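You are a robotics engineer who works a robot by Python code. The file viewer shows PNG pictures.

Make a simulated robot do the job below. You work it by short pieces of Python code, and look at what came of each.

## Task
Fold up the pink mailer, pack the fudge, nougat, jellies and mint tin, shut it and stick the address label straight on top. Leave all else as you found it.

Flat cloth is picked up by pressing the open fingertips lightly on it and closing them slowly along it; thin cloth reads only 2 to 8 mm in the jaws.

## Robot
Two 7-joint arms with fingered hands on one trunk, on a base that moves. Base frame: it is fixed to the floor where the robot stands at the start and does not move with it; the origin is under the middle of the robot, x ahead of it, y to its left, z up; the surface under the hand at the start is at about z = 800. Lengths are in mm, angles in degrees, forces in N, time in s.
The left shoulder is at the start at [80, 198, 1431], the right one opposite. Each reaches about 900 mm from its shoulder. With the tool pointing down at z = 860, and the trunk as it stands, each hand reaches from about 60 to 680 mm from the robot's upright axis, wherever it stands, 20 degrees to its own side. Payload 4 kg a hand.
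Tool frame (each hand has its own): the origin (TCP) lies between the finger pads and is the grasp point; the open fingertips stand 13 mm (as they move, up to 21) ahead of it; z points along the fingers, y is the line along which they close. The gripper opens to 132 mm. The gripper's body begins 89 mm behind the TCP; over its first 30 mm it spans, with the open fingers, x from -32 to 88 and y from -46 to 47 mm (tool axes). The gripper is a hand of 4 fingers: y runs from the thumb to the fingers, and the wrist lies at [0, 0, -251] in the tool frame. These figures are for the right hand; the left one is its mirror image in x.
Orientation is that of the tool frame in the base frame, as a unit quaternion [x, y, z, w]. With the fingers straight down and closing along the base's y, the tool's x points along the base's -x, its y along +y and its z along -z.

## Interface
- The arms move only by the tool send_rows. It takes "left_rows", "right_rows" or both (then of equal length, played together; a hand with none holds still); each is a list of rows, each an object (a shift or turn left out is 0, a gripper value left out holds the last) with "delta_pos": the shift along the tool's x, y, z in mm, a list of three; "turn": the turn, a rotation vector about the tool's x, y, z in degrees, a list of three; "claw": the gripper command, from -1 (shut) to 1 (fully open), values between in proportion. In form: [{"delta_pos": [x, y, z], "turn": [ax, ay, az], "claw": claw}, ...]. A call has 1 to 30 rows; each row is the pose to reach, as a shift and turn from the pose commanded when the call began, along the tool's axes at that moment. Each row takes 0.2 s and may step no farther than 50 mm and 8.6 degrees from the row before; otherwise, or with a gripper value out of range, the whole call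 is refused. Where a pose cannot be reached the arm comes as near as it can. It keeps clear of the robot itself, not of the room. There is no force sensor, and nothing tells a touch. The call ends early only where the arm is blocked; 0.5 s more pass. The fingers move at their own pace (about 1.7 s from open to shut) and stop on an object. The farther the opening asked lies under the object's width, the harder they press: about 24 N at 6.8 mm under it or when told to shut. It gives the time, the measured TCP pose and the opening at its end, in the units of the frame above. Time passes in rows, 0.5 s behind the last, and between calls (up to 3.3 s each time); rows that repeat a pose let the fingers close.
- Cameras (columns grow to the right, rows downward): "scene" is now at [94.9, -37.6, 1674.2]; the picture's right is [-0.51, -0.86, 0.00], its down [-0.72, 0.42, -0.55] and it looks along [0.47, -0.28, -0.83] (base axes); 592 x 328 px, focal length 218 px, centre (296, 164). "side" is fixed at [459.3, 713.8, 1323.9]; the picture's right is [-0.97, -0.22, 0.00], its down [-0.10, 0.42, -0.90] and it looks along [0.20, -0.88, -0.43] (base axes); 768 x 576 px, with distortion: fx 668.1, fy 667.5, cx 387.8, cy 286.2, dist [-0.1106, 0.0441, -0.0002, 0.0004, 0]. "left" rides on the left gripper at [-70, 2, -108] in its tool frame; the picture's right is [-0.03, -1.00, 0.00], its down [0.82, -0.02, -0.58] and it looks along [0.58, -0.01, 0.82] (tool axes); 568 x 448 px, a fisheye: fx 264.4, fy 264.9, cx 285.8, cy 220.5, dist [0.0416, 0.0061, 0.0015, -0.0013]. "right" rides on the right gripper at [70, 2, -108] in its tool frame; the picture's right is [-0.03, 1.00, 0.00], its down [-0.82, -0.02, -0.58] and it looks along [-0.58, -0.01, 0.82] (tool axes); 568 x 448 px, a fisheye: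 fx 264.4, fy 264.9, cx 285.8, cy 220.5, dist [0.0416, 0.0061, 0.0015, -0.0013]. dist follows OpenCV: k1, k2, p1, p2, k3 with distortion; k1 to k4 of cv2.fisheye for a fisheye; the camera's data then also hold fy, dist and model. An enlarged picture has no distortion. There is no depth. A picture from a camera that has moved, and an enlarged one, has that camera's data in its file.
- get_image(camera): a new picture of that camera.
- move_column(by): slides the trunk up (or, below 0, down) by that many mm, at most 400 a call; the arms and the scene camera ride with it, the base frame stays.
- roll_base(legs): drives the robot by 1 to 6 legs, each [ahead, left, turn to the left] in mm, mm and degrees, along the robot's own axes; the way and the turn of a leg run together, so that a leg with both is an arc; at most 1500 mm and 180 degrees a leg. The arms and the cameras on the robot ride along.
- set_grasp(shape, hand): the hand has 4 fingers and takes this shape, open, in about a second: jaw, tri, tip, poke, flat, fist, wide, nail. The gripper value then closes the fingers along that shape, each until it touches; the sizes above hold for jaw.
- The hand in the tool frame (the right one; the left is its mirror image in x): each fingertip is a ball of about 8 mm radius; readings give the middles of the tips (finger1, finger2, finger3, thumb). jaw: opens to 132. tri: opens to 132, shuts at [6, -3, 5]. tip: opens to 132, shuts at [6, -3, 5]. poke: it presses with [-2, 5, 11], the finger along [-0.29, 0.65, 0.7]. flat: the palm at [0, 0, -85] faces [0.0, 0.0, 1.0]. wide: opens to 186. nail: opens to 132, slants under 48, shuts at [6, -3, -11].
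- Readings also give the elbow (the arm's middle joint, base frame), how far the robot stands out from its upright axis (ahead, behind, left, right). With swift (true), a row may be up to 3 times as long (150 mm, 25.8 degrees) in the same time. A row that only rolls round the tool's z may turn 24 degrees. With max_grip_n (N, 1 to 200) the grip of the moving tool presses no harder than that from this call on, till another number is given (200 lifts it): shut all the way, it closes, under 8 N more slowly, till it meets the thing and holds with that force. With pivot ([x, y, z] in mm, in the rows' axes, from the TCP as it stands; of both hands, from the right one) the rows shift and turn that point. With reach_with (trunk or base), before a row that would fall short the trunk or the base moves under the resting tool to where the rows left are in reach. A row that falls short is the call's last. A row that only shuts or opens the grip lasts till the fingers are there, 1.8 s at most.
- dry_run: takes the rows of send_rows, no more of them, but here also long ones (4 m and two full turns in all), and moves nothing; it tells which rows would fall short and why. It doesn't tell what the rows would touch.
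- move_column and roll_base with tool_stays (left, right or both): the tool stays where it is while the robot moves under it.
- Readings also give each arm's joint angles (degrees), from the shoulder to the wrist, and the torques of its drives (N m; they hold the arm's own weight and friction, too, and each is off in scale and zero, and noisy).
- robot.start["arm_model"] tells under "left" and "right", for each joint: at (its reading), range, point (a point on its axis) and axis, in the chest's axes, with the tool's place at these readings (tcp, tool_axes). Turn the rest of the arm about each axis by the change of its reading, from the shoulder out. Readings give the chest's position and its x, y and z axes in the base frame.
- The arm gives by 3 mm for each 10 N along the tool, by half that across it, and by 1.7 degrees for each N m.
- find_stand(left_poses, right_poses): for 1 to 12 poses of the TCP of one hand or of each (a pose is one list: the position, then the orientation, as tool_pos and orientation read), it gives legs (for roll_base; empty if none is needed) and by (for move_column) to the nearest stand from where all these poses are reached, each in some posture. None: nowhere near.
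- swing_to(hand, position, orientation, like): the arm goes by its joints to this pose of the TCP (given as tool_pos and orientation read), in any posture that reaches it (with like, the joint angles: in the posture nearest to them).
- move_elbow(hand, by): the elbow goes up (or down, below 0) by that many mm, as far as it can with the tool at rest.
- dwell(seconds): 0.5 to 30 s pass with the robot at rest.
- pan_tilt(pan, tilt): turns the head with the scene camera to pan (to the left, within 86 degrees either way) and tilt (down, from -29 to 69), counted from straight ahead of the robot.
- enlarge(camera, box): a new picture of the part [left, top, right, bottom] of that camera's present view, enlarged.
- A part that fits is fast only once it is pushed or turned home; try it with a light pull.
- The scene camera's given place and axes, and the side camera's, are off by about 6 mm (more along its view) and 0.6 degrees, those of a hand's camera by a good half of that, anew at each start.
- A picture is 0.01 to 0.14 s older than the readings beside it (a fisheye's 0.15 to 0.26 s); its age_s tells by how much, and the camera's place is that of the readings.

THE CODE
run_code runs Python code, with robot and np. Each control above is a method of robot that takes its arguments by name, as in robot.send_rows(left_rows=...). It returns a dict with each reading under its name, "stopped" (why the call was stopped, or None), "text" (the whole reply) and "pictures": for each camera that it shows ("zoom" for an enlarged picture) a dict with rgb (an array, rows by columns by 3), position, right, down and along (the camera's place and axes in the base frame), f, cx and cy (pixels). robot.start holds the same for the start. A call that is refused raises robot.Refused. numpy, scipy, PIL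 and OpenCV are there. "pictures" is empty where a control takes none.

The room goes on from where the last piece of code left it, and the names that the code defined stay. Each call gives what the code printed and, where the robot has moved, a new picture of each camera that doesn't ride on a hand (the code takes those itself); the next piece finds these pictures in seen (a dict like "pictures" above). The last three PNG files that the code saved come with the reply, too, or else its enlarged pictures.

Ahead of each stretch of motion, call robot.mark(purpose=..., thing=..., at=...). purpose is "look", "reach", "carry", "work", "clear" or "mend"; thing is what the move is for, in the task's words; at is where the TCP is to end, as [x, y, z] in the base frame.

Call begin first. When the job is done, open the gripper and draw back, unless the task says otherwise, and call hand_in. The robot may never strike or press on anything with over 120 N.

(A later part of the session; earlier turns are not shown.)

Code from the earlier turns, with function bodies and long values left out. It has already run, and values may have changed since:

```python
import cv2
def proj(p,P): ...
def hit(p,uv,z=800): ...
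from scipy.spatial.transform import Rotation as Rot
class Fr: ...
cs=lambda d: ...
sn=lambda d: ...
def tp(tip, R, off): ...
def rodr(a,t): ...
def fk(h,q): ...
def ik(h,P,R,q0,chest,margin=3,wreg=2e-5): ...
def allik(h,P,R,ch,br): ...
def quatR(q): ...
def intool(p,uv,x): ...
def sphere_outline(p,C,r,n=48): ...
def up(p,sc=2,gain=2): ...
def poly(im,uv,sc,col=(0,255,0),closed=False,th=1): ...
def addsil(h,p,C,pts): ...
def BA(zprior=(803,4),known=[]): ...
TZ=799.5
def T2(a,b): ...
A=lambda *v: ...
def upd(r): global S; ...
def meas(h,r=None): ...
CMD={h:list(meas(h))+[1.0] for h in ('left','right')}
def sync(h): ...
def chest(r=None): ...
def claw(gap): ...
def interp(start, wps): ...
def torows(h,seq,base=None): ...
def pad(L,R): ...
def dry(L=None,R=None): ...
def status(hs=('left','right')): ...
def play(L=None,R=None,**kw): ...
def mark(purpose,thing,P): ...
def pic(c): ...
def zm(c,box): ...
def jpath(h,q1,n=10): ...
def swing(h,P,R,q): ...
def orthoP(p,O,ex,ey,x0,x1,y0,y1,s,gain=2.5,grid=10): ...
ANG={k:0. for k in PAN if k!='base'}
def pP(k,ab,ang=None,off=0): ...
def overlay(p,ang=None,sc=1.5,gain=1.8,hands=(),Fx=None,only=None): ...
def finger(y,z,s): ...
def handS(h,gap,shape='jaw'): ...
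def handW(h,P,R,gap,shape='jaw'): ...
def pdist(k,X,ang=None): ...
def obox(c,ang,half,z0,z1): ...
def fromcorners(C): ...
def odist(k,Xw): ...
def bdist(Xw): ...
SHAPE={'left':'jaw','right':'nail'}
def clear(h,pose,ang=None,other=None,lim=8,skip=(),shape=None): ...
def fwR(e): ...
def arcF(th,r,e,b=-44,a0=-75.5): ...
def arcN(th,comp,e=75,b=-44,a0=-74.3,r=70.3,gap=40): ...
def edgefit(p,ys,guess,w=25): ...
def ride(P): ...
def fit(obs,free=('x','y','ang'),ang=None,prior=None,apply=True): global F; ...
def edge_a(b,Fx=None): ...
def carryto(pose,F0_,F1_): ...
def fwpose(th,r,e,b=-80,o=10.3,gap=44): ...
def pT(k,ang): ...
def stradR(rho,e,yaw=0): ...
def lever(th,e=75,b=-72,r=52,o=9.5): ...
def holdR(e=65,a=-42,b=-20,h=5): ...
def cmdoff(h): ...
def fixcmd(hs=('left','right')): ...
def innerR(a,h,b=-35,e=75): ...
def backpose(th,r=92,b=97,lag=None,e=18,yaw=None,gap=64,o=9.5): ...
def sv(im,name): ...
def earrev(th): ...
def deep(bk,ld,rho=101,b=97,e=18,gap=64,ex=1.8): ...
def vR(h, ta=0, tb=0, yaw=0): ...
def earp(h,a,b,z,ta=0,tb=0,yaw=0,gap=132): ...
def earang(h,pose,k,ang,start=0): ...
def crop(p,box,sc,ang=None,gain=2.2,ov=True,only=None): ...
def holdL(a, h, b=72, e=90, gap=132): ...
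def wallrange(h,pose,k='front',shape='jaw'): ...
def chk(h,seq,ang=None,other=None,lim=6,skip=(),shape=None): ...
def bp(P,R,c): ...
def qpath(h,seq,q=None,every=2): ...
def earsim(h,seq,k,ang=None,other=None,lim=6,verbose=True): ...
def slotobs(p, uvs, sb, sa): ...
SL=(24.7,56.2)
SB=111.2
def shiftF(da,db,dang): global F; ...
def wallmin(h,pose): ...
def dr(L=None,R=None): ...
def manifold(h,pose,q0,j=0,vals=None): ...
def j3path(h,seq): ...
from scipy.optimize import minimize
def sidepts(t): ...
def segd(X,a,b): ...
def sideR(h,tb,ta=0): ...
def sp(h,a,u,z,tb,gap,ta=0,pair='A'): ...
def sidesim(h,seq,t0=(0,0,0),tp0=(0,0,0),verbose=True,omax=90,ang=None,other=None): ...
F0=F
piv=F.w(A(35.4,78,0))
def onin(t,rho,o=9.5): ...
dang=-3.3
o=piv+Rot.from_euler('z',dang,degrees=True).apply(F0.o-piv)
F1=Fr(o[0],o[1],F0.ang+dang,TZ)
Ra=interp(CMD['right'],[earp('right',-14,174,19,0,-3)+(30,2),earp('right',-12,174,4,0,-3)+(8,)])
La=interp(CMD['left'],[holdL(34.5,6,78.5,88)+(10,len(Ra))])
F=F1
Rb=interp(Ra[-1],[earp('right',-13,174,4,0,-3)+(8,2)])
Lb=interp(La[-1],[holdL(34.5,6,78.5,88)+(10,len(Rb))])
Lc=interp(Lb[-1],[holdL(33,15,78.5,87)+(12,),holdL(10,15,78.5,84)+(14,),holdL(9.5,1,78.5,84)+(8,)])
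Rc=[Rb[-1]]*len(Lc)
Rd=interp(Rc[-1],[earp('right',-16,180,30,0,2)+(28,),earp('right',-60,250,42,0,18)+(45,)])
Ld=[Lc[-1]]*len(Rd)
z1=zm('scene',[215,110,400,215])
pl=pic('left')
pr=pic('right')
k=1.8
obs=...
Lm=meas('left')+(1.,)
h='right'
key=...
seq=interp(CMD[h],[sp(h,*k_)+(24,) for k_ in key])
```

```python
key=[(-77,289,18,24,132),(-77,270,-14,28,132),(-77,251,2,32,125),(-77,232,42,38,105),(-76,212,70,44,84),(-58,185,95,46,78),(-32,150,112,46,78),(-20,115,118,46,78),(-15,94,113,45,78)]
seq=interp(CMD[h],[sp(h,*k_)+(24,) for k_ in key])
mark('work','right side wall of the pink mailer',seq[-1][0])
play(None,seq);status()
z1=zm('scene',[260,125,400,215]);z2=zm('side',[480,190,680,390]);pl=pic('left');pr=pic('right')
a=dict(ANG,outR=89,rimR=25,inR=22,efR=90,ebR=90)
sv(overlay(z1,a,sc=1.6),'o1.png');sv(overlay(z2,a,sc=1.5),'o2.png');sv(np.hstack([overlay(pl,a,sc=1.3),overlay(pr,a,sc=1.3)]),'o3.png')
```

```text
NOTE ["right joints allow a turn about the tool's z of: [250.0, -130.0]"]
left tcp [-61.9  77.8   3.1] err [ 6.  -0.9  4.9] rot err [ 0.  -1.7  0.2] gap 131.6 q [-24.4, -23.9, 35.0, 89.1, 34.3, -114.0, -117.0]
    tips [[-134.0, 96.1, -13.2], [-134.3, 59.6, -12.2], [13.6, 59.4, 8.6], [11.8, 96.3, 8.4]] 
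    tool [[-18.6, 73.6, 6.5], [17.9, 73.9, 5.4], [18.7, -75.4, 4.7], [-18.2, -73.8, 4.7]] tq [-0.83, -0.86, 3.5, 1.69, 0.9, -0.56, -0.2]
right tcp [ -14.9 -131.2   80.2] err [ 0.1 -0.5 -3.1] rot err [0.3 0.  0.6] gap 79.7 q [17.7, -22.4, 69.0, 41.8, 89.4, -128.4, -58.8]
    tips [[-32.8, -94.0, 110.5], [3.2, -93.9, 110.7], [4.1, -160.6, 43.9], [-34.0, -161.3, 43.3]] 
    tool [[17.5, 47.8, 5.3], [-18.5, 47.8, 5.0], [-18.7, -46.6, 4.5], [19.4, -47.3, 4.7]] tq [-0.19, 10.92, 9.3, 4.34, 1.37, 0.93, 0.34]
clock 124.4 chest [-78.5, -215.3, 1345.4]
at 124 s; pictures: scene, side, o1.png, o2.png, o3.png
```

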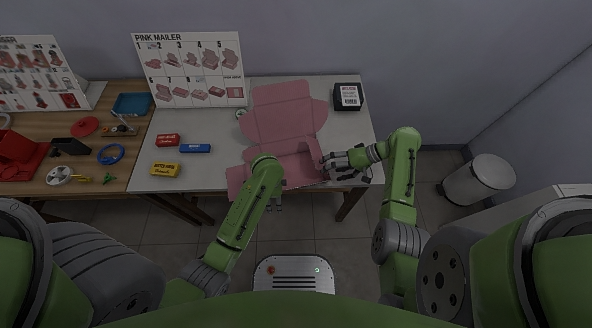

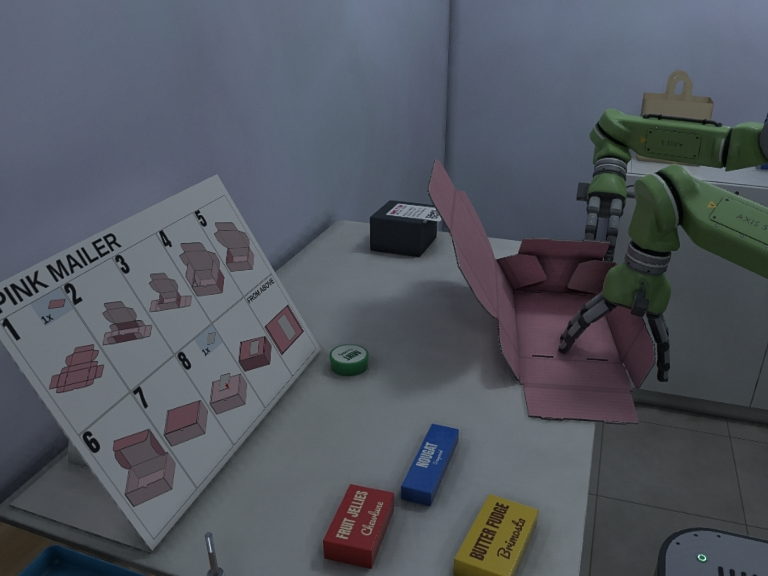

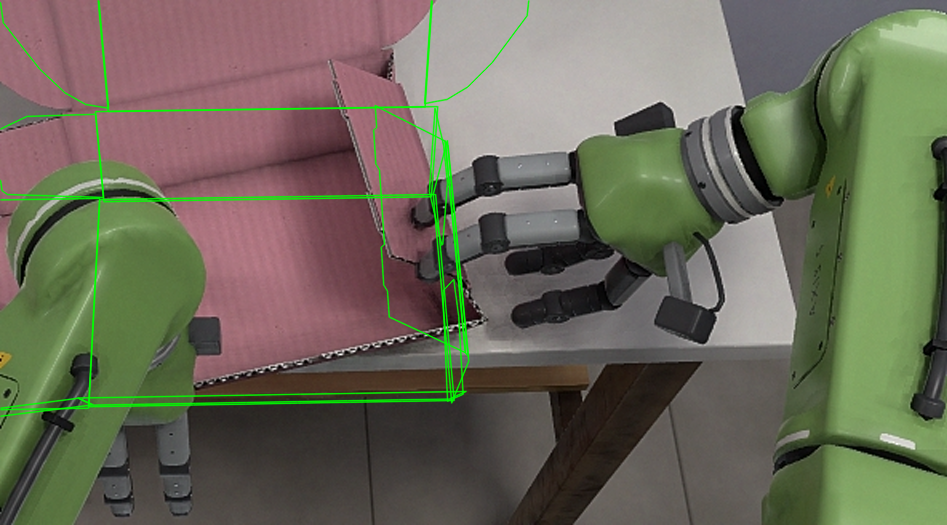

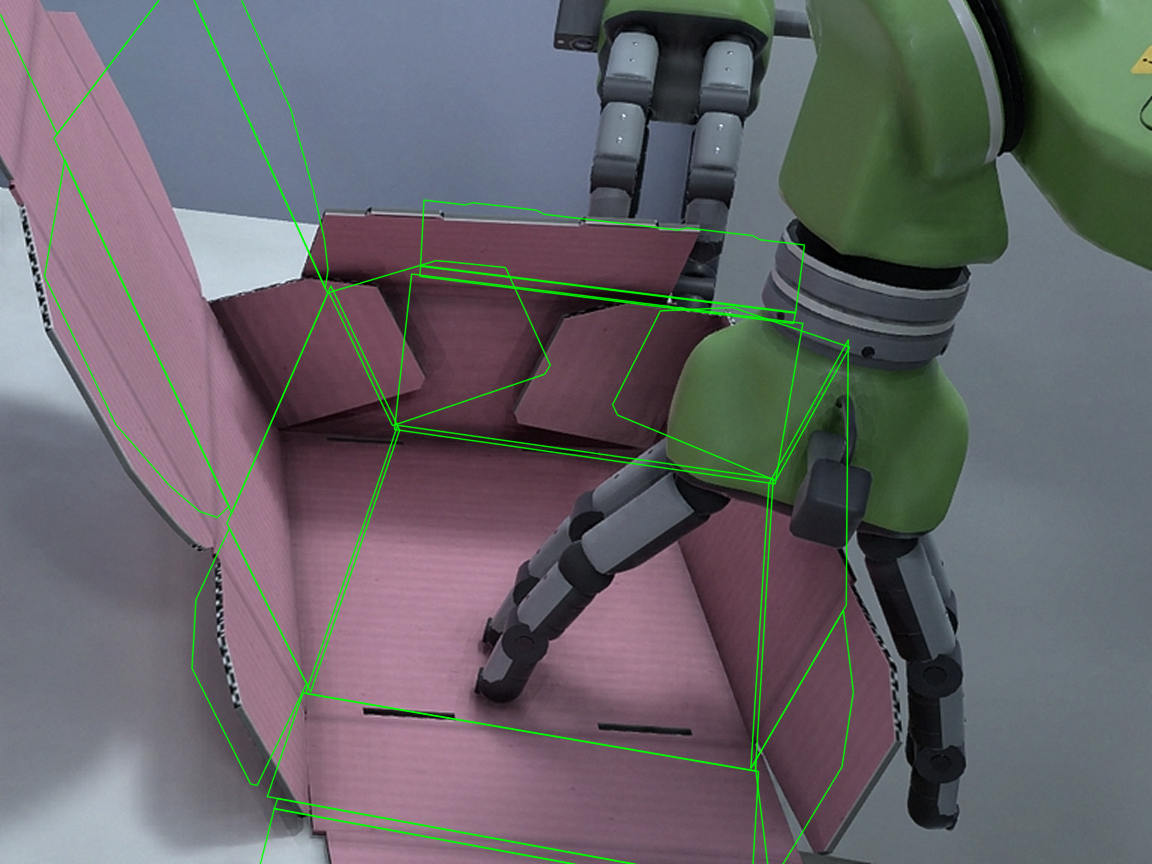

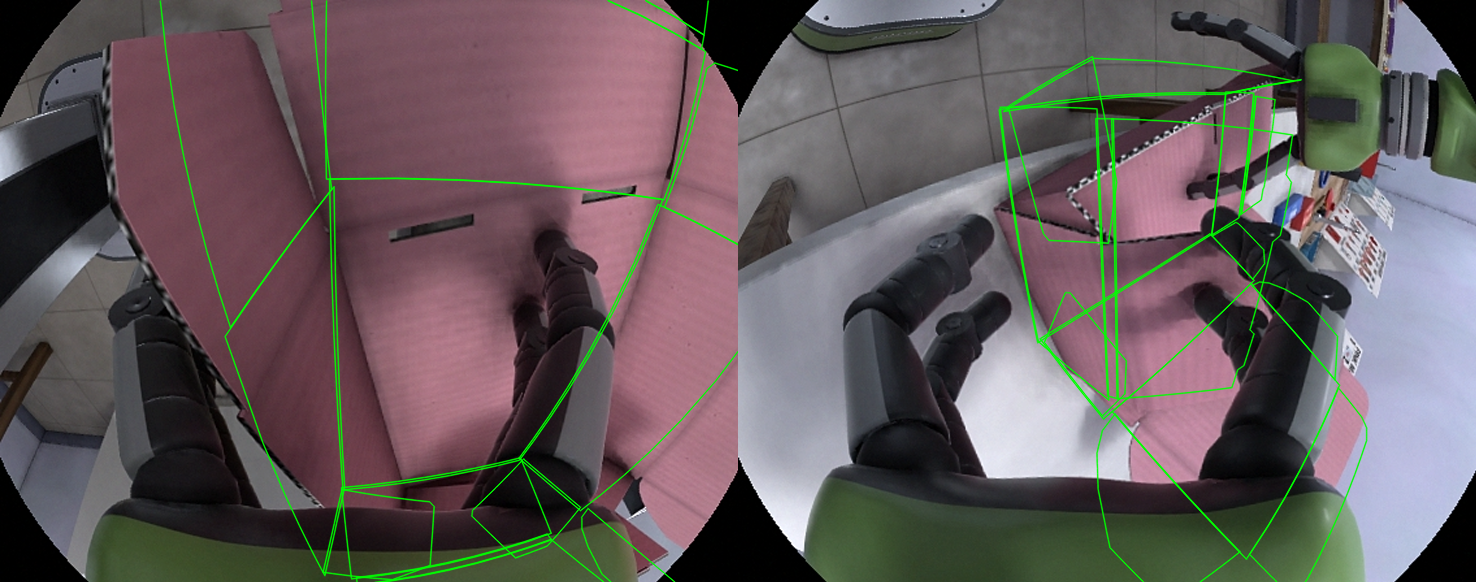

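```python
piv=F.w(A(12.7,78,0));dang=14;o=piv+Rot.from_euler('z',dang,degrees=True).apply(F.o-piv);F=Fr(o[0],o[1],F.ang+dang,TZ)
ANG.update(outR=88,rimR=25,inR=22,efR=90,ebR=90,front=68,back=59)
k=1.5
obs=[(z2,A(363,711)/k,'base',(SL[1],SB)),(z2,A(455,717)/k,'base',(SL[0],SB)),(z2,A(598,727)/k,'base',(-SL[0],SB)),(z2,A(692,733)/k,'base',(-SL[1],SB)),
 (z2,A(327,439)/k,'base',(SL[1],-SB)),(z2,A(324,213)/k,'inR',(71,-264.5)),(z2,A(699,229)/k,'inR',(-71,-264.5)),
 (z1,A(329,61)/1.6,'inR',(71,-264.5)),(z1,A(388,256)/1.6,'inR',(-71,-264.5)),(z1,A(484,320)/1.6,'front',(-147,-115),1.5),(z1,A(392,47)/1.6,'back',(147,-115),1.5),
 (z2,A(377,287)/k,'ebR',(129.5,-186.7)),(z2,A(563,318)/k,'efR',(-129,-186.7)),(z2,A(241,708)/k,'ebL',(129.5,186.7)),(z2,A(893,742)/k,'efL',(-129,186.7)),
 (pr,A(1112-738,240)/1.3,'outR',(-77.5,-189.5),1.5),(pr,A(997-738,208)/1.3,'outR',(-77.5,-118),3),(z2,A(50,328)/k,'flL',(213,168.5))]
fit(obs,free=('x','y','ang','front','back','outR','rimR','inR','efR','ebR','efL','ebL','lid'))
print([round(edge_a(b),1) for b in (264,115,0,-115)])
sv(overlay(z1,sc=1.6),'o1.png');sv(overlay(z2,sc=1.5),'o2.png');sv(np.hstack([overlay(pl,sc=1.3),overlay(pr,sc=1.3)]),'o3.png');status()
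```

```text
{'x': 400.8, 'y': -281.4, 'ang': 3.9, 'front': 72.0, 'back': 59.6, 'outR': 100.0, 'rimR': -6.5, 'inR': 41.8, 'efR': 109.8, 'ebR': 109.3, 'efL': -13.7, 'ebL': 2.8, 'lid': -0.1} resid mm [ 6.6  6.9  6.5  6.8  2.2  0.9  1.4  2.1  1.5  0.5  5.3  0.5  0.7  7.
  2.1  6.3  3.8 47.4]
[np.float64(-26.6), np.float64(-51.8), np.float64(-71.4), np.float64(-90.9)]
left tcp [-73.1  91.5   3.1] err [ 5.8 -2.   4.9] rot err [-0.3 -1.7  0.2] gap 131.6 q [-24.4, -23.9, 35.0, 89.1, 34.3, -114.0, -117.0]
    tips [[-140.7, 122.6, -13.2], [-147.6, 86.8, -12.2], [-2.3, 59.8, 8.6], [2.7, 96.4, 8.4]] 
    tool [[-18.6, 73.6, 6.5], [17.9, 73.9, 5.4], [18.7, -75.4, 4.7], [-18.2, -73.8, 4.7]] tq [-0.83, -0.86, 3.5, 1.69, 0.9, -0.56, -0.2]
right tcp [ -64.7 -122.5   80.2] err [-0.  -0.5 -3.1] rot err [ 0.3 -0.1  0.6] gap 79.7 q [17.7, -22.4, 69.0, 41.8, 89.4, -128.4, -58.8]
    tips [[-75.6, -82.7, 110.5], [-40.2, -89.1, 110.7], [-51.4, -154.8, 43.9], [-89.0, -148.7, 43.3]] 
    tool [[17.5, 47.8, 5.3], [-18.5, 47.8, 5.0], [-18.7, -46.6, 4.5], [19.4, -47.3, 4.7]] tq [-0.19, 10.92, 9.3, 4.34, 1.37, 0.93, 0.34]
clock 124.4 chest [-78.5, -215.3, 1345.4]
at 124 s; pictures: o1.png, o2.png, o3.png
```

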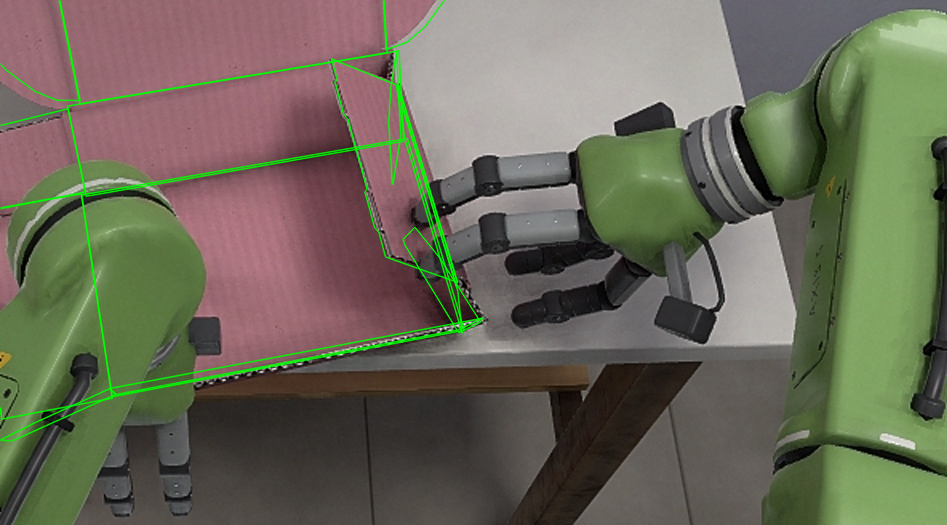

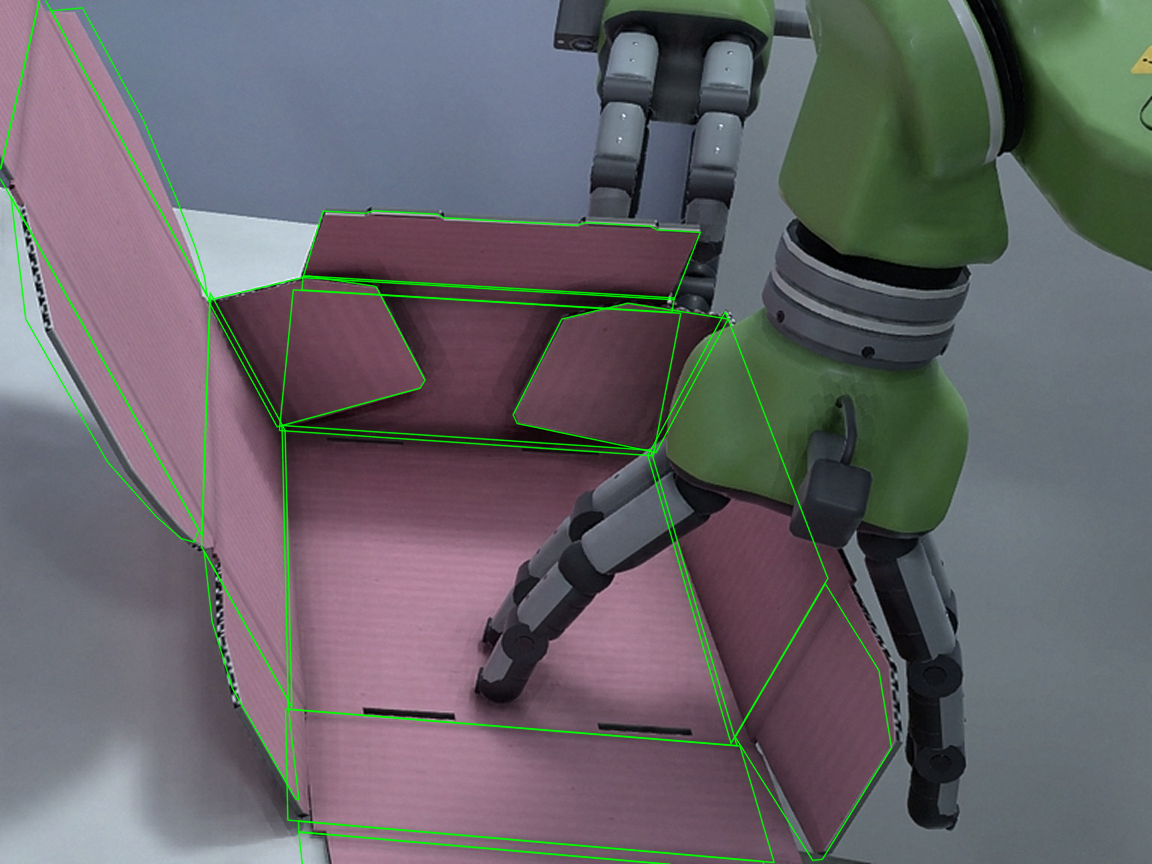

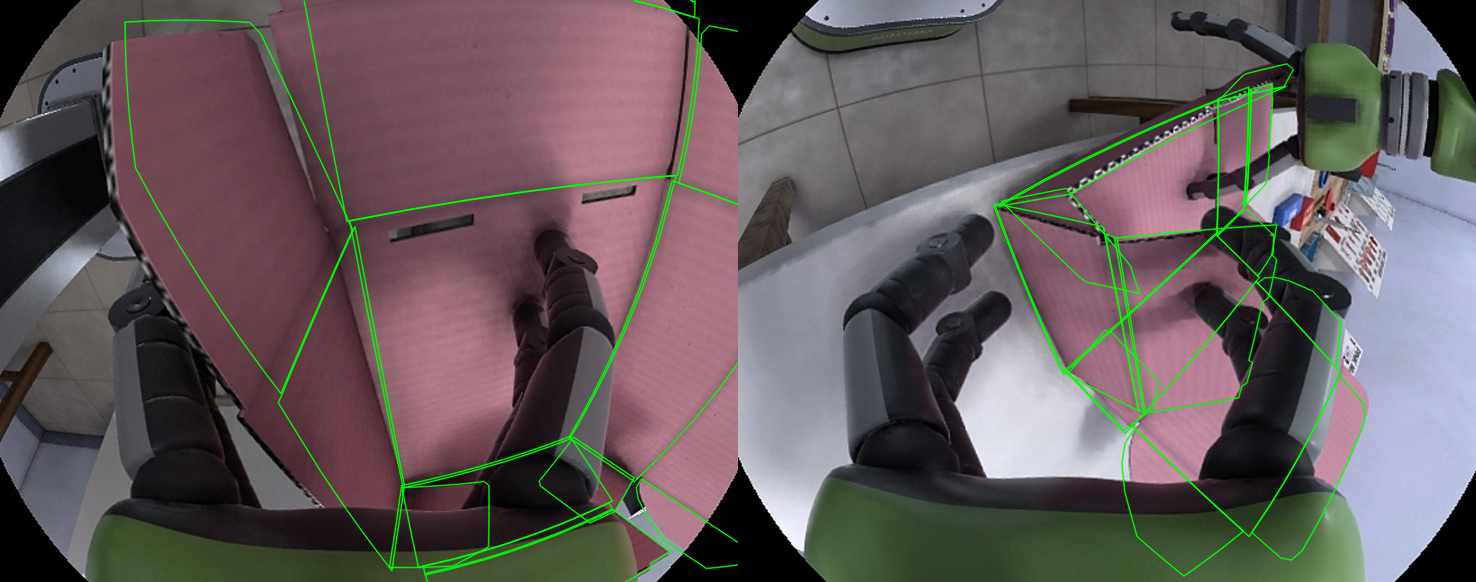

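```python
obs=obs[:-1]+[(z2,A(50,328)/k,'flL',(269,168.5)),(pl,A(390,236)/1.3,'base',(-SL[1],SB)),(pl,A(473,219)/1.3,'base',(-SL[0],SB)),(pl,A(583,198)/1.3,'base',(SL[0],SB)),(pl,A(635,191)/1.3,'base',(SL[1],SB)),(pl,A(247,414)/1.3,'front',(-146.5,115)),(pl,A(113,44)/1.3,'efL',(-129,186.7)),(pr,A(1070-738,195)/1.3,'front',(-146.5,-115),1.5)]
ANG.update(rimR=20,inR=20,outR=92)
fit(obs,free=('x','y','ang','front','back','outR','rimR','inR','efR','ebR','efL','ebL','lid'))
print([round(edge_a(b),1) for b in (264,115,0,-115)])
sv(overlay(z1,sc=1.6),'o1.png');sv(overlay(z2,sc=1.5),'o2.png');sv(np.hstack([overlay(pl,sc=1.3),overlay(pr,sc=1.3)]),'o3.png');status()
```

```text
{'x': 398.5, 'y': -280.4, 'ang': 5.9, 'front': 71.2, 'back': 59.9, 'outR': 101.7, 'rimR': -31.1, 'inR': 63.7, 'efR': 110.2, 'ebR': 107.5, 'efL': -6.9, 'ebL': -3.2, 'lid': -0.4} resid mm [0.7 0.5 0.9 0.8 0.2 0.1 0.5 1.2 1.1 1.8 2.3 0.4 0.2 0.4 1.7 5.5 4.6 0.6
 1.5 2.1 1.9 3.1 0.7 2.5 3.1]
[np.float64(-14.7), np.float64(-45.5), np.float64(-69.4), np.float64(-93.2)]
left tcp [-67.5  92.8   3.1] err [ 5.7 -2.2  4.9] rot err [-0.3 -1.7  0.2] gap 131.6 q [-24.4, -23.9, 35.0, 89.1, 34.3, -114.0, -117.0]
    tips [[-134.0, 126.4, -13.2], [-142.2, 90.8, -12.2], [2.1, 58.5, 8.6], [8.4, 94.9, 8.4]] 
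    tool [[-18.6, 73.6, 6.5], [17.9, 73.9, 5.4], [18.7, -75.4, 4.7], [-18.2, -73.8, 4.7]] tq [-0.83, -0.86, 3.5, 1.69, 0.9, -0.56, -0.2]
right tcp [ -66.9 -121.4   80.2] err [-0.  -0.5 -3.1] rot err [ 0.3 -0.1  0.6] gap 79.7 q [17.7, -22.4, 69.0, 41.8, 89.4, -128.4, -58.8]
    tips [[-76.3, -81.2, 110.5], [-41.1, -88.8, 110.7], [-54.7, -154.2, 43.9], [-92.1, -146.6, 43.3]] 
    tool [[17.5, 47.8, 5.3], [-18.5, 47.8, 5.0], [-18.7, -46.6, 4.5], [19.4, -47.3, 4.7]] tq [-0.19, 10.92, 9.3, 4.34, 1.37, 0.93, 0.34]
clock 124.4 chest [-78.5, -215.3, 1345.4]
at 124 s; pictures: o1.png, o2.png, o3.png
```

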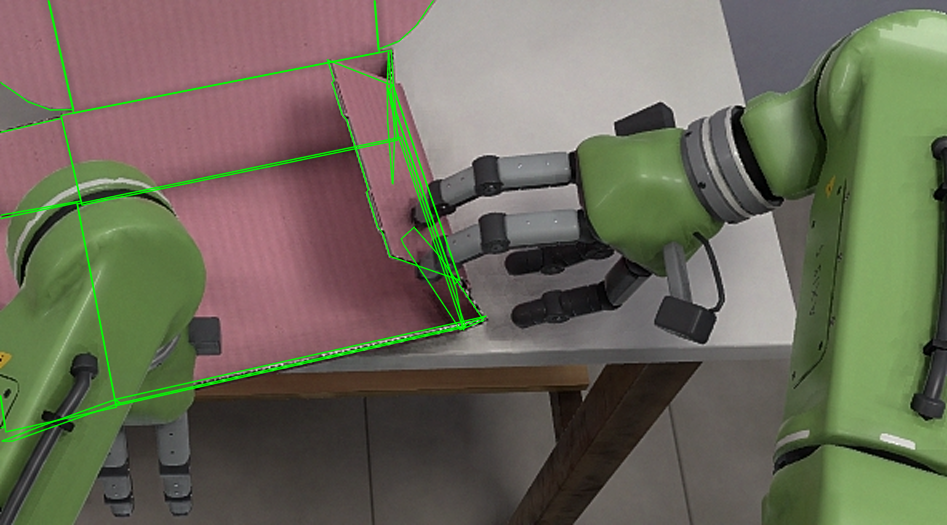

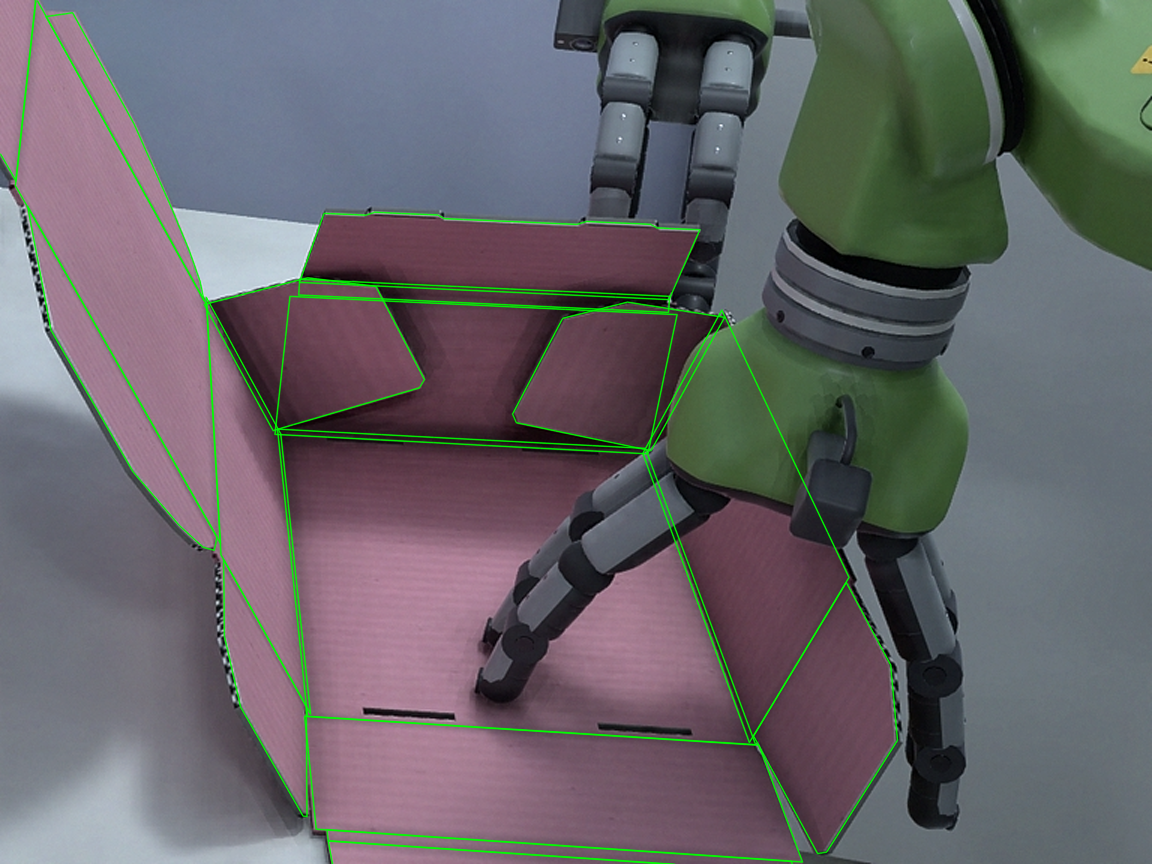

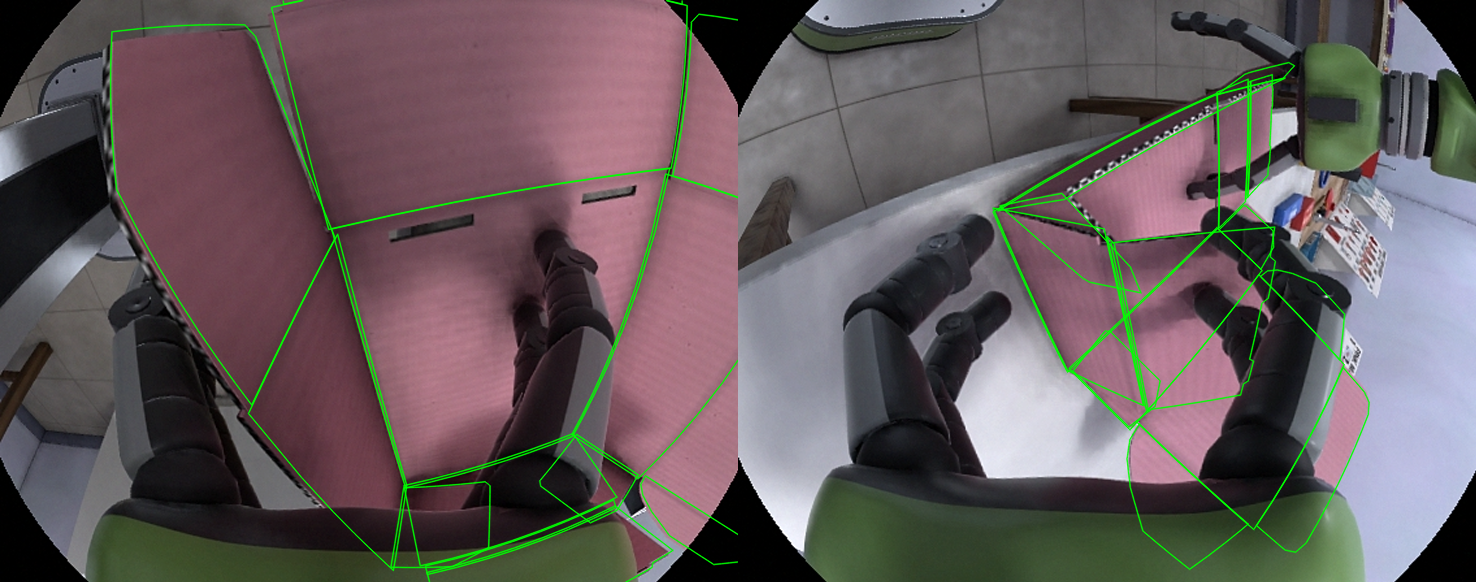

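```python
ANG.update(outR=100,rimR=17,inR=17,ebR=108,efR=110)
Lm=meas('left')+(1.,);h='right'
def sp(h,a,u,z,tb,gap,ta=0,pair='A',yaw=0):
    s=1 if h=='left' else -1
    return tp([a,s*u,z],vR(h,ta,tb,yaw),[0,(gap/2+8)*(1 if pair=='A' else -1),5])+(claw(gap),)
print(F.l(CMD[h][0]+CMD[h][1]@A(0,47,5)),Rot.from_matrix(F.R.T@CMD[h][1]@vR(h,0,45,0).T).as_rotvec(degrees=True))
w=[sp(h,-60,122,122,44,80,yaw=11)+(20,),sp(h,-60,160,120,42,85,yaw=9)+(25,),sp(h,-52,178,150,34,95,yaw=6)+(40,),sp(h,-20,110,172,14,110,yaw=2)+(45,),sp(h,4,20,150,0,112)+(45,),sp(h,6,-24,100,0,112)+(45,),sp(h,6,-26,20,0,112)+(42,),sp(h,6,-26,4,0,112)+(8,)]
seq=interp(CMD[h],w);print(len(seq))
rest=dict(ANG,outR=44,rimR=11,inR=11,efR=76,ebR=78)
chk(h,seq,rest,other=Lm,lim=8,skip=('table',));qpath(h,seq);print(dr(None,seq))
print(clear(h,seq[-1],dict(rest,back=90,front=90),lim=15,skip=('table','base')))
```

```text
[-58.93413192 -85.01205334 113.        ] [ 1.91630580e-15  7.63098702e-17 -1.24940672e+01]
18
0 [ -67. -140.   88.] {'outR': (-4.9, '-tip'), 'rimR': (-6.0, '-tip'), 'inR': (-3.4, '-d')}
14 [  6. -39.  65.] {'hand': (21.8, '+tip', '-m')}
15 [  6. -38.  25.] {'hand': (18.8, '+d', '-m')}
16 [  6. -38.  17.] {'base': (1.0, '+tip'), 'hand': (18.5, '+m', '-m')}
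17 [  6. -38.   9.] {'base': (-7.0, '+tip'), 'outR': (7.0, '-tip'), 'hand': (18.1, '+m', '-m')}
right q min [ -21.  -20.   50.   32.   36. -144.  -59.] max [  24.   -2.   79.   45.   91. -111.  -35.] end [ -21.   -2.   50.   43.   36. -111.  -47.] worst 0.0
every row is in reach
{'lid': (9.6, 'body'), 'ebR': (13.8, '-m'), 'outR': (7.0, '-tip')}
at 124 s; pictures: scene, side
```

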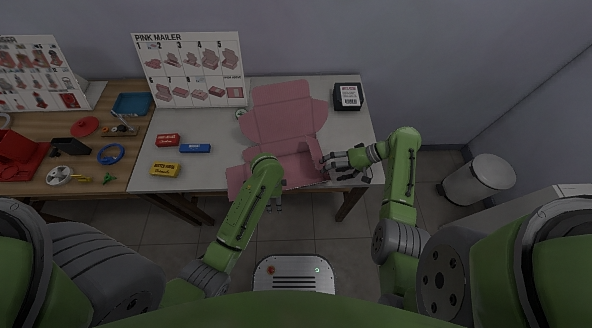

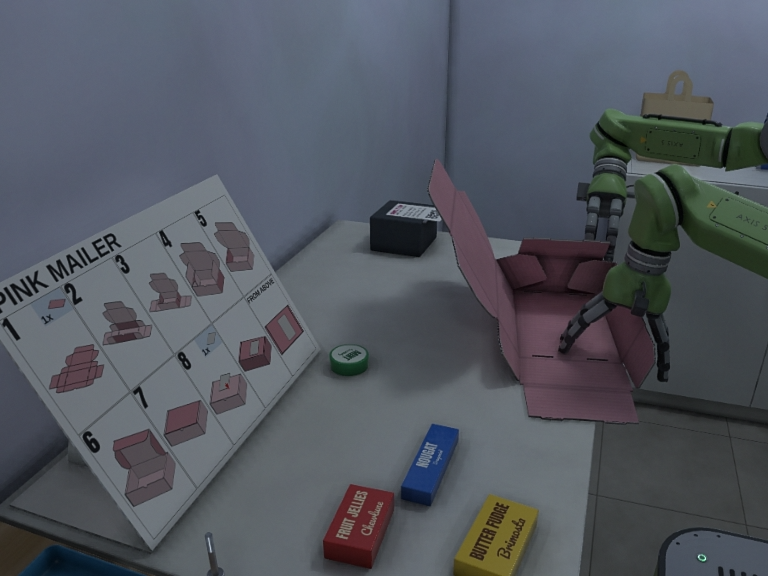

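```python
w=[sp(h,-60,122,122,44,80,yaw=11)+(20,),sp(h,-60,160,122,42,85,yaw=9)+(25,),sp(h,-52,180,155,34,95,yaw=6)+(40,),sp(h,-20,110,182,14,110,yaw=2)+(45,),sp(h,4,15,165,0,112)+(48,),sp(h,6,-26,105,0,112)+(45,),sp(h,6,-28,20,0,112)+(44,),sp(h,6,-28,5,0,112)+(8,)]
seq=interp(CMD[h],w)
mark('reach','base of the pink mailer',seq[-1][0])
play(None,seq);status()
z1=zm('scene',[215,110,380,215]);z2=zm('side',[480,190,680,390]);pl=pic('left');pr=pic('right')
ANG.update(outR=44,rimR=11,inR=11,efR=76,ebR=78)
sv(overlay(z1,sc=1.6),'o1.png');sv(overlay(z2,sc=1.5),'o2.png');sv(np.hstack([overlay(pl,sc=1.3),overlay(pr,sc=1.3)]),'o3.png')
```

```text
NOTE ["right joints allow a turn about the tool's z of: [220.0, -130.0]"]
left tcp [-69.3  94.1   5.3] err [ 3.9 -0.9  7.1] rot err [-0.6 -1.7 -0. ] gap 131.4 q [-24.4, -23.8, 34.9, 89.0, 34.4, -113.9, -117.4]
    tips [[-135.6, 127.9, -11.2], [-144.0, 92.3, -10.0], [0.2, 59.5, 11.0], [7.6, 96.3, 10.8]] 
    tool [[-18.6, 73.6, 6.5], [17.9, 73.9, 5.4], [18.7, -75.4, 4.7], [-18.8, -74.7, 4.6]] tq [-0.46, -0.64, 4.33, 1.57, 0.65, -0.96, 0.03]
right tcp [  8.1 -34.2  16.4] err [2.1 1.8 6.4] rot err [ 0.1 -0.6  0. ] gap 111.2 q [-21.2, -3.6, 52.8, 42.1, 36.0, -110.8, -46.4]
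    tips [[-10.3, 29.1, 10.7], [25.9, 29.6, 11.2], [25.3, -98.4, 11.8], [-10.4, -98.7, 10.6]] 
    tool [[18.5, 63.3, 5.6], [-17.7, 63.8, 5.5], [-17.1, -64.2, 4.7], [18.6, -64.5, 5.5]] tq [0.14, 6.47, 4.61, 1.46, 0.42, 0.51, 0.03]
clock 128.5 chest [-80.4, -214.2, 1346.0]
at 129 s; pictures: scene, side, o1.png, o2.png, o3.png
```

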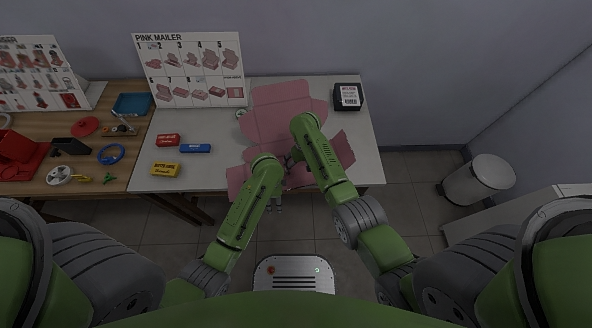

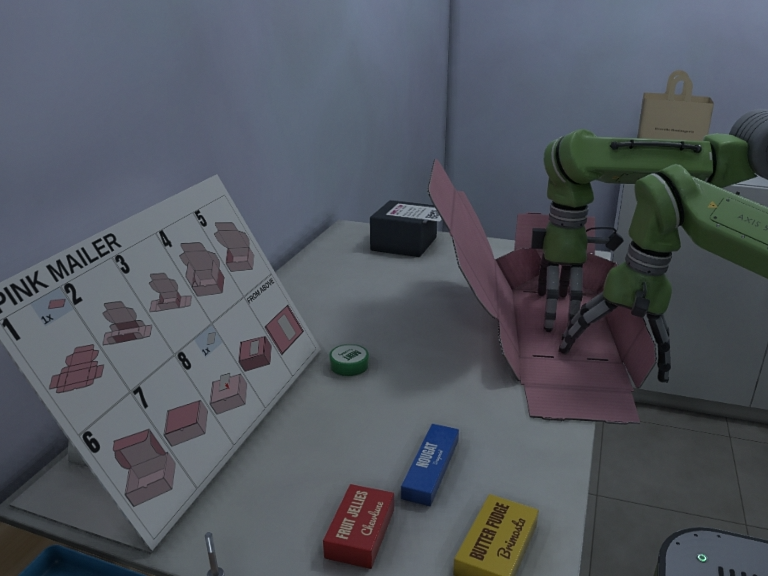

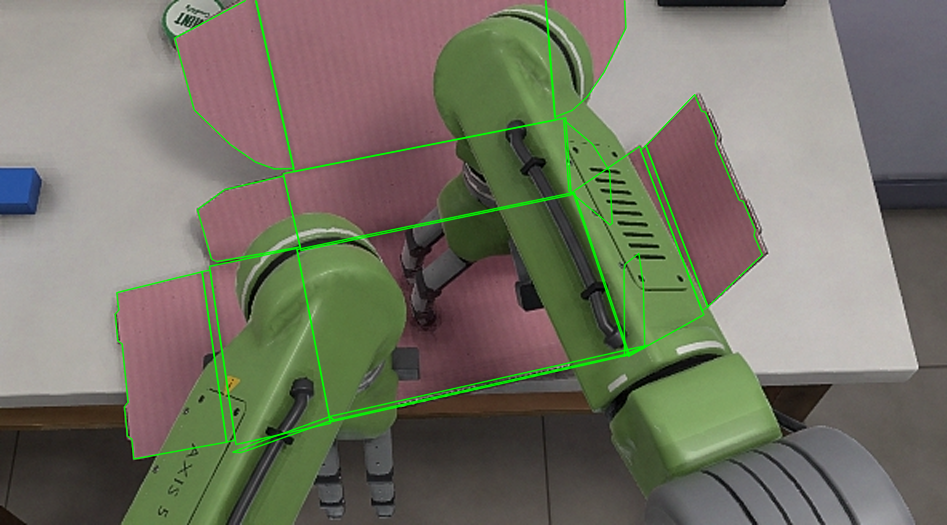

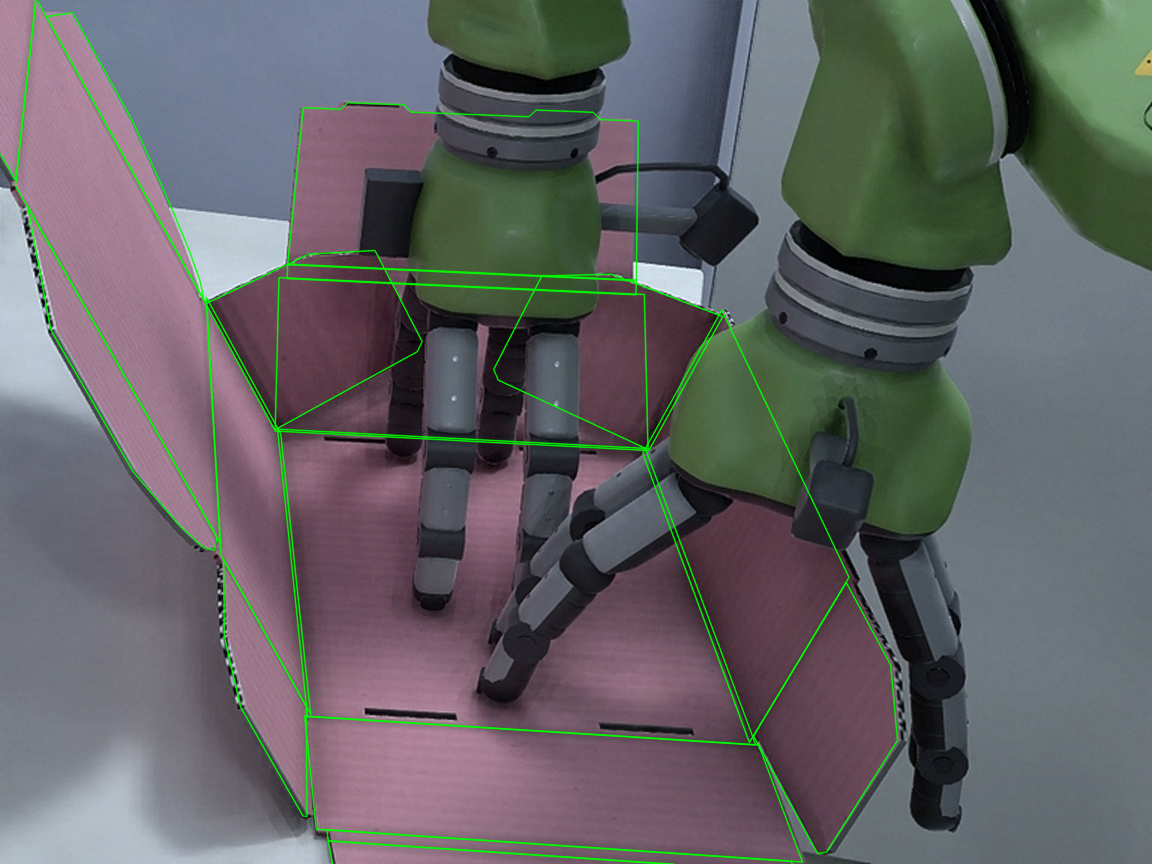

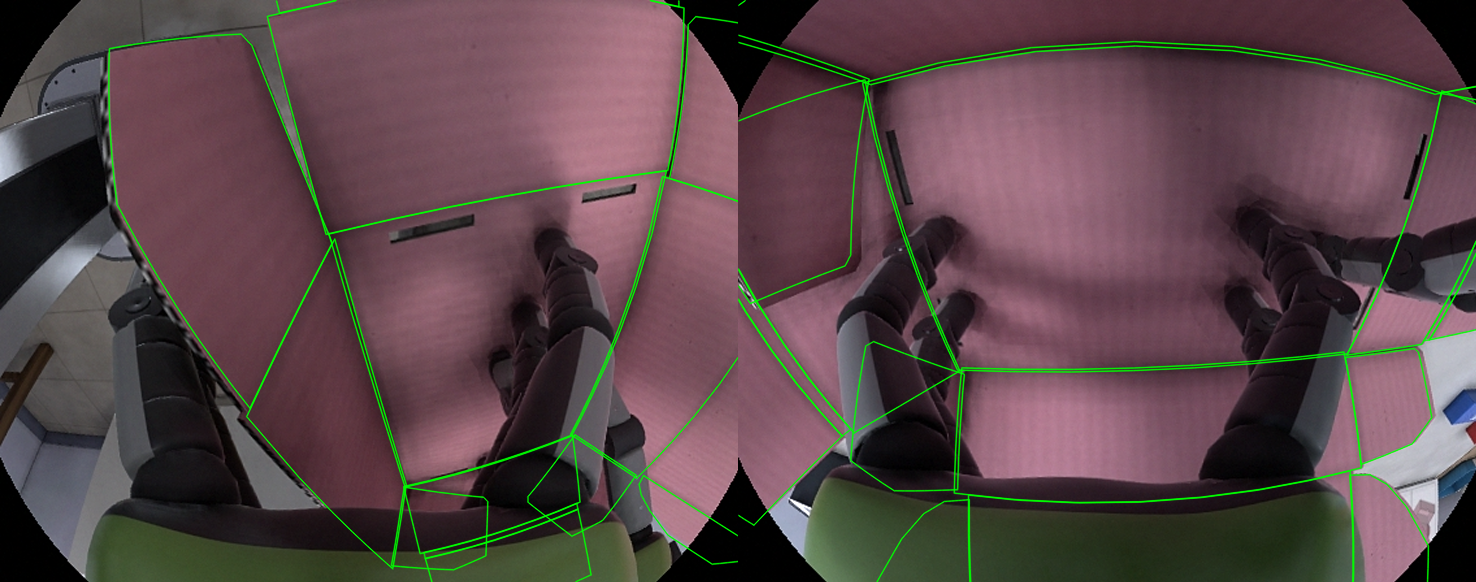

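```python
_handS0=handS
def wide_z(g): return 5. if g<=132 else -91+np.sqrt(105.6**2-(g/2+8-30)**2)
def handS(h,gap,shape='jaw'):
    if shape!='wide': return _handS0(h,gap,shape)
    g=gap*93/66;J=finger(g/2+8,wide_z(g),40-50*g/132);X,nm=_handS0(h,132,'jaw');X=X.copy();n=0
    for x in (-18,18):
        for sy in (1,-1):
            for i in range(3):
                for t in np.linspace(0,1,(6,4,4)[i],endpoint=(i==2)):
                    q=J[i]+(J[i+1]-J[i])*t;X[n,:3]=[x,sy*q[0],q[1]];n+=1
    return X,nm
print(wide_z(186),wide_z(156),np.round(finger(101,wide_z(186),-30.5)))
def FP(a,u,z,e=33,yaw=0,g=186): return tp([a,u,z],stradR(90,e,yaw),[0,0,wide_z(g)])+(g/93-1,)
Rm=meas('right')+(CMD['right'][2],)
ANG.update(front=70.5,efL=-8,ebL=-4)
h='left'
w0=[holdL(4,30,80,84)[:1]+(CMD[h][1],1.,20),bp([-62,150,32],Rot.from_euler('z',-8,degrees=True).as_matrix()@stradR(90,78,0),1.)+(40,),bp([-45,225,45],stradR(90,58,-3),1.)+(40,),bp([-10,232,42],stradR(90,40,5),1.)+(40,)]
w0[0]=(CMD[h][0]+A(0,0,26),CMD[h][1],1.,20)
L0=interp(CMD[h],w0);chk(h,L0,other=Rm,lim=7,skip=('table',));q=qpath(h,L0);print(len(L0))
for yaw in (10,14):
  w1=[FP(16,222,34,35,yaw)+(30,),FP(20,196,34,34,yaw)+(15,),FP(19,186,34,34,yaw)+(15,)]
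  L1=interp(L0[-1],w1);print('yaw',yaw)
  for p in L1[-4:]:
    print(F.l(p[0]+p[1]@A(0,-101,-13)).round(),F.l(p[0]+p[1]@A(0,101,-13)).round(),clear(h,p,lim=12,shape='wide',skip=('table',)))
qpath(h,L1+[FP(0,110,33)],q)
```

```text
-12.831208273378053 -1.4714570653582086 [[ 30. -91.]
 [ 71. -61.]
 [ 89. -33.]
 [101. -13.]]
0 [-73.  95.  11.] {'base': (3.0, '-tip'), 'hand': (16.1, '-d', '+d')}
1 [-73.  95.  24.] {'hand': (16.0, '-d', '+m')}
left q min [ -24.  -28.   36.   70.   37. -135. -145.] max [  36.  -17.   42.   90.   96. -118. -116.] end [  36.  -17.   36.   70.   96. -130. -145.] worst 0.0
10
yaw 10
[115. 240.  34.] [-83. 205.  34.] {}
[117. 227.  34.] [-81. 192.  34.] {'efL': (9.3, '+tip'), 'rimL': (11.4, '+tip'), 'inL': (10.7, '+tip')}
[119. 214.  34.] [-79. 179.  34.] {'efL': (2.2, '+tip'), 'outL': (8.5, '+tip'), 'rimL': (9.7, '+tip'), 'inL': (11.2, '+tip')}
[118. 204.  34.] [-80. 169.  34.] {'efL': (-0.2, '+tip'), 'ebL': (6.4, '-tip'), 'outL': (8.8, '+tip')}
yaw 14
[114. 247.  34.] [-82. 198.  34.] {'inL': (11.6, '+tip')}
[116. 234.  34.] [-80. 185.  34.] {'efL': (4.0, '+tip'), 'outL': (9.6, '+tip'), 'rimL': (10.2, '+tip'), 'inL': (10.3, '+tip')}
[118. 221.  34.] [-78. 172.  34.] {'efL': (1.9, '+tip'), 'outL': (8.3, '+tip'), 'rimL': (11.1, '+tip')}
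[117. 211.  34.] [-79. 162.  34.] {'efL': (-0.5, '+tip'), 'ebL': (10.5, '-tip'), 'outL': (8.6, '+tip')}
left q min [  17.  -16.   29.   67.   90. -122. -152.] max [  36.  -12.   33.   71.   94. -107. -148.] end [  17.  -12.   29.   67.   92. -109. -152.] worst 0.0
at 129 s; pictures: none, as the robot has not moved
```

```python
w0=[(CMD[h][0]+A(0,0,26),CMD[h][1],1.,26),bp([-62,150,32],Rot.from_euler('z',-8,degrees=True).as_matrix()@stradR(90,78,0),1.)+(40,),bp([-42,222,42],stradR(90,58,-8),1.)+(40,),FP(14,228,38,37,-12)+(40,)]
L0=interp(CMD[h],w0);chk(h,L0,other=Rm,lim=7,skip=('table',));q=qpath(h,L0);print(len(L0),clear(h,L0[-1],lim=15,shape='wide'),dr(L0,None))
w1=[FP(18,200,35,35,-12)+(15,),FP(17,186,35,35,-12)+(15,)]
L1=interp(L0[-1],w1)
for p in L1:
    print(F.l(p[0]+p[1]@A(0,-101,-13)).round(),F.l(p[0]+p[1]@A(0,101,-13)).round(),clear(h,p,lim=12,shape='wide',skip=('table',)))
qpath(h,L1+[FP(0,110,33)],q)
mark('reach','front and back walls of the pink mailer',L0[-1][0])
play(L0,None)
r=upd(robot.set_grasp(shape='wide',hand='left'));SHAPE['left']='wide';CMD['left'][2]=1.;status();print(cmdoff('left'),cmdoff('right'))
z1=zm('scene',[180,110,380,215]);pd=pic('side');pl=pic('left');pr=pic('right')
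def ovh(p,hs,sc,ang=None):
    im=np.asarray(overlay(p,ang,sc=sc)).copy()
    for hh in hs:
        P,R=meas(hh);X,r_,nm=handW(hh,P,R,(CMD[hh][2]+1)*66,SHAPE[hh]);m=[n_[0] in '+-' for n_ in nm];uv=proj(p,F.w(X[m]))*sc
        for u_,v_ in uv: cv2.circle(im,(int(u_),int(v_)),2,(255,255,0),-1)
    return im
sv(ovh(z1,['left'],1.8),'o1.png');sv(ovh(pl,['left'],1.8),'o2.png');sv(overlay(pd,sc=1.5),'o3.png')
```

```text
0 [-73.  95.  24.] {'hand': (16.0, '-d', '+m')}
7 [ -6. 219.  34.] {'inL': (6.6, '-tip')}
8 [ 12. 218.  30.] {'inL': (1.9, '+tip')}
left q min [ -24.  -27.   30.   52.   39. -139. -151.] max [  31.    1.   41.   89.  101. -121. -114.] end [  31.    1.   30.   52.  101. -139. -151.] worst 0.0
9 {'ebL': (4.7, '-tip')} every row is in reach
[115. 193.  37.] [-83. 235.  37.] {'ebL': (-2.7, '-tip')}
[117. 179.  35.] [-81. 221.  35.] {'ebL': (-5.0, '-d'), 'inL': (10.3, '+tip')}
[116. 165.  35.] [-82. 207.  35.] {'ebL': (-8.3, '-d'), 'inL': (10.5, '+tip')}
left q min [  17.  -12.   28.   52.   92. -137. -152.] max [  29.    2.   29.   67.  100. -109. -152.] end [  17.  -12.   28.   67.   92. -109. -152.] worst 0.0
NOTE ["left joints allow a turn about the tool's z of: [20.0, -340.0]"]
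left tcp [ 14.4 216.7  28.8] err [ 2.6 -1.3 -1.5] rot err [ 0.   0.  -0.1] gap 183.0 q [30.6, 0.1, 31.9, 51.0, 100.1, -138.5, -151.3]
    tips [[-80.1, 258.0, 21.8], [-84.3, 236.8, 50.7], [112.4, 194.1, 50.0], [117.0, 217.9, 22.2]] 
    tool [[-18.0, 101.1, -12.2], [18.1, 100.8, -12.3], [17.9, -100.5, -11.5], [-18.9, -100.0, -14.1]] tq [-0.15, 10.15, 14.26, 4.72, 0.61, 0.31, 0.0]
right tcp [  8.8 -33.   15.5] err [2.8 3.  5.5] rot err [-0.  -0.3 -0.1] gap 112.7 q [-21.2, -3.6, 52.9, 42.0, 36.0, -110.9, -46.1]
    tips [[-9.1, 31.9, 10.4], [26.7, 30.7, 10.1], [27.1, -98.1, 10.2], [-9.8, -97.5, 9.9]] 
    tool [[18.1, 64.9, 5.0], [-17.7, 63.8, 5.5], [-18.3, -65.0, 5.4], [18.6, -64.5, 5.5]] tq [-0.06, 7.32, 4.2, 1.16, 0.48, 0.5, -0.01]
clock 131.9 chest [-77.9, -212.7, 1345.2]
left true aim - my aim [-0.2 -0.   0.1]
right true aim - my aim [-0.7  0.3  0.3]
[-0.17994327 -0.04730796  0.11397373] [-0.76949784  0.25710302  0.35      ]
at 132 s; pictures: scene, side, o1.png, o2.png, o3.png
```

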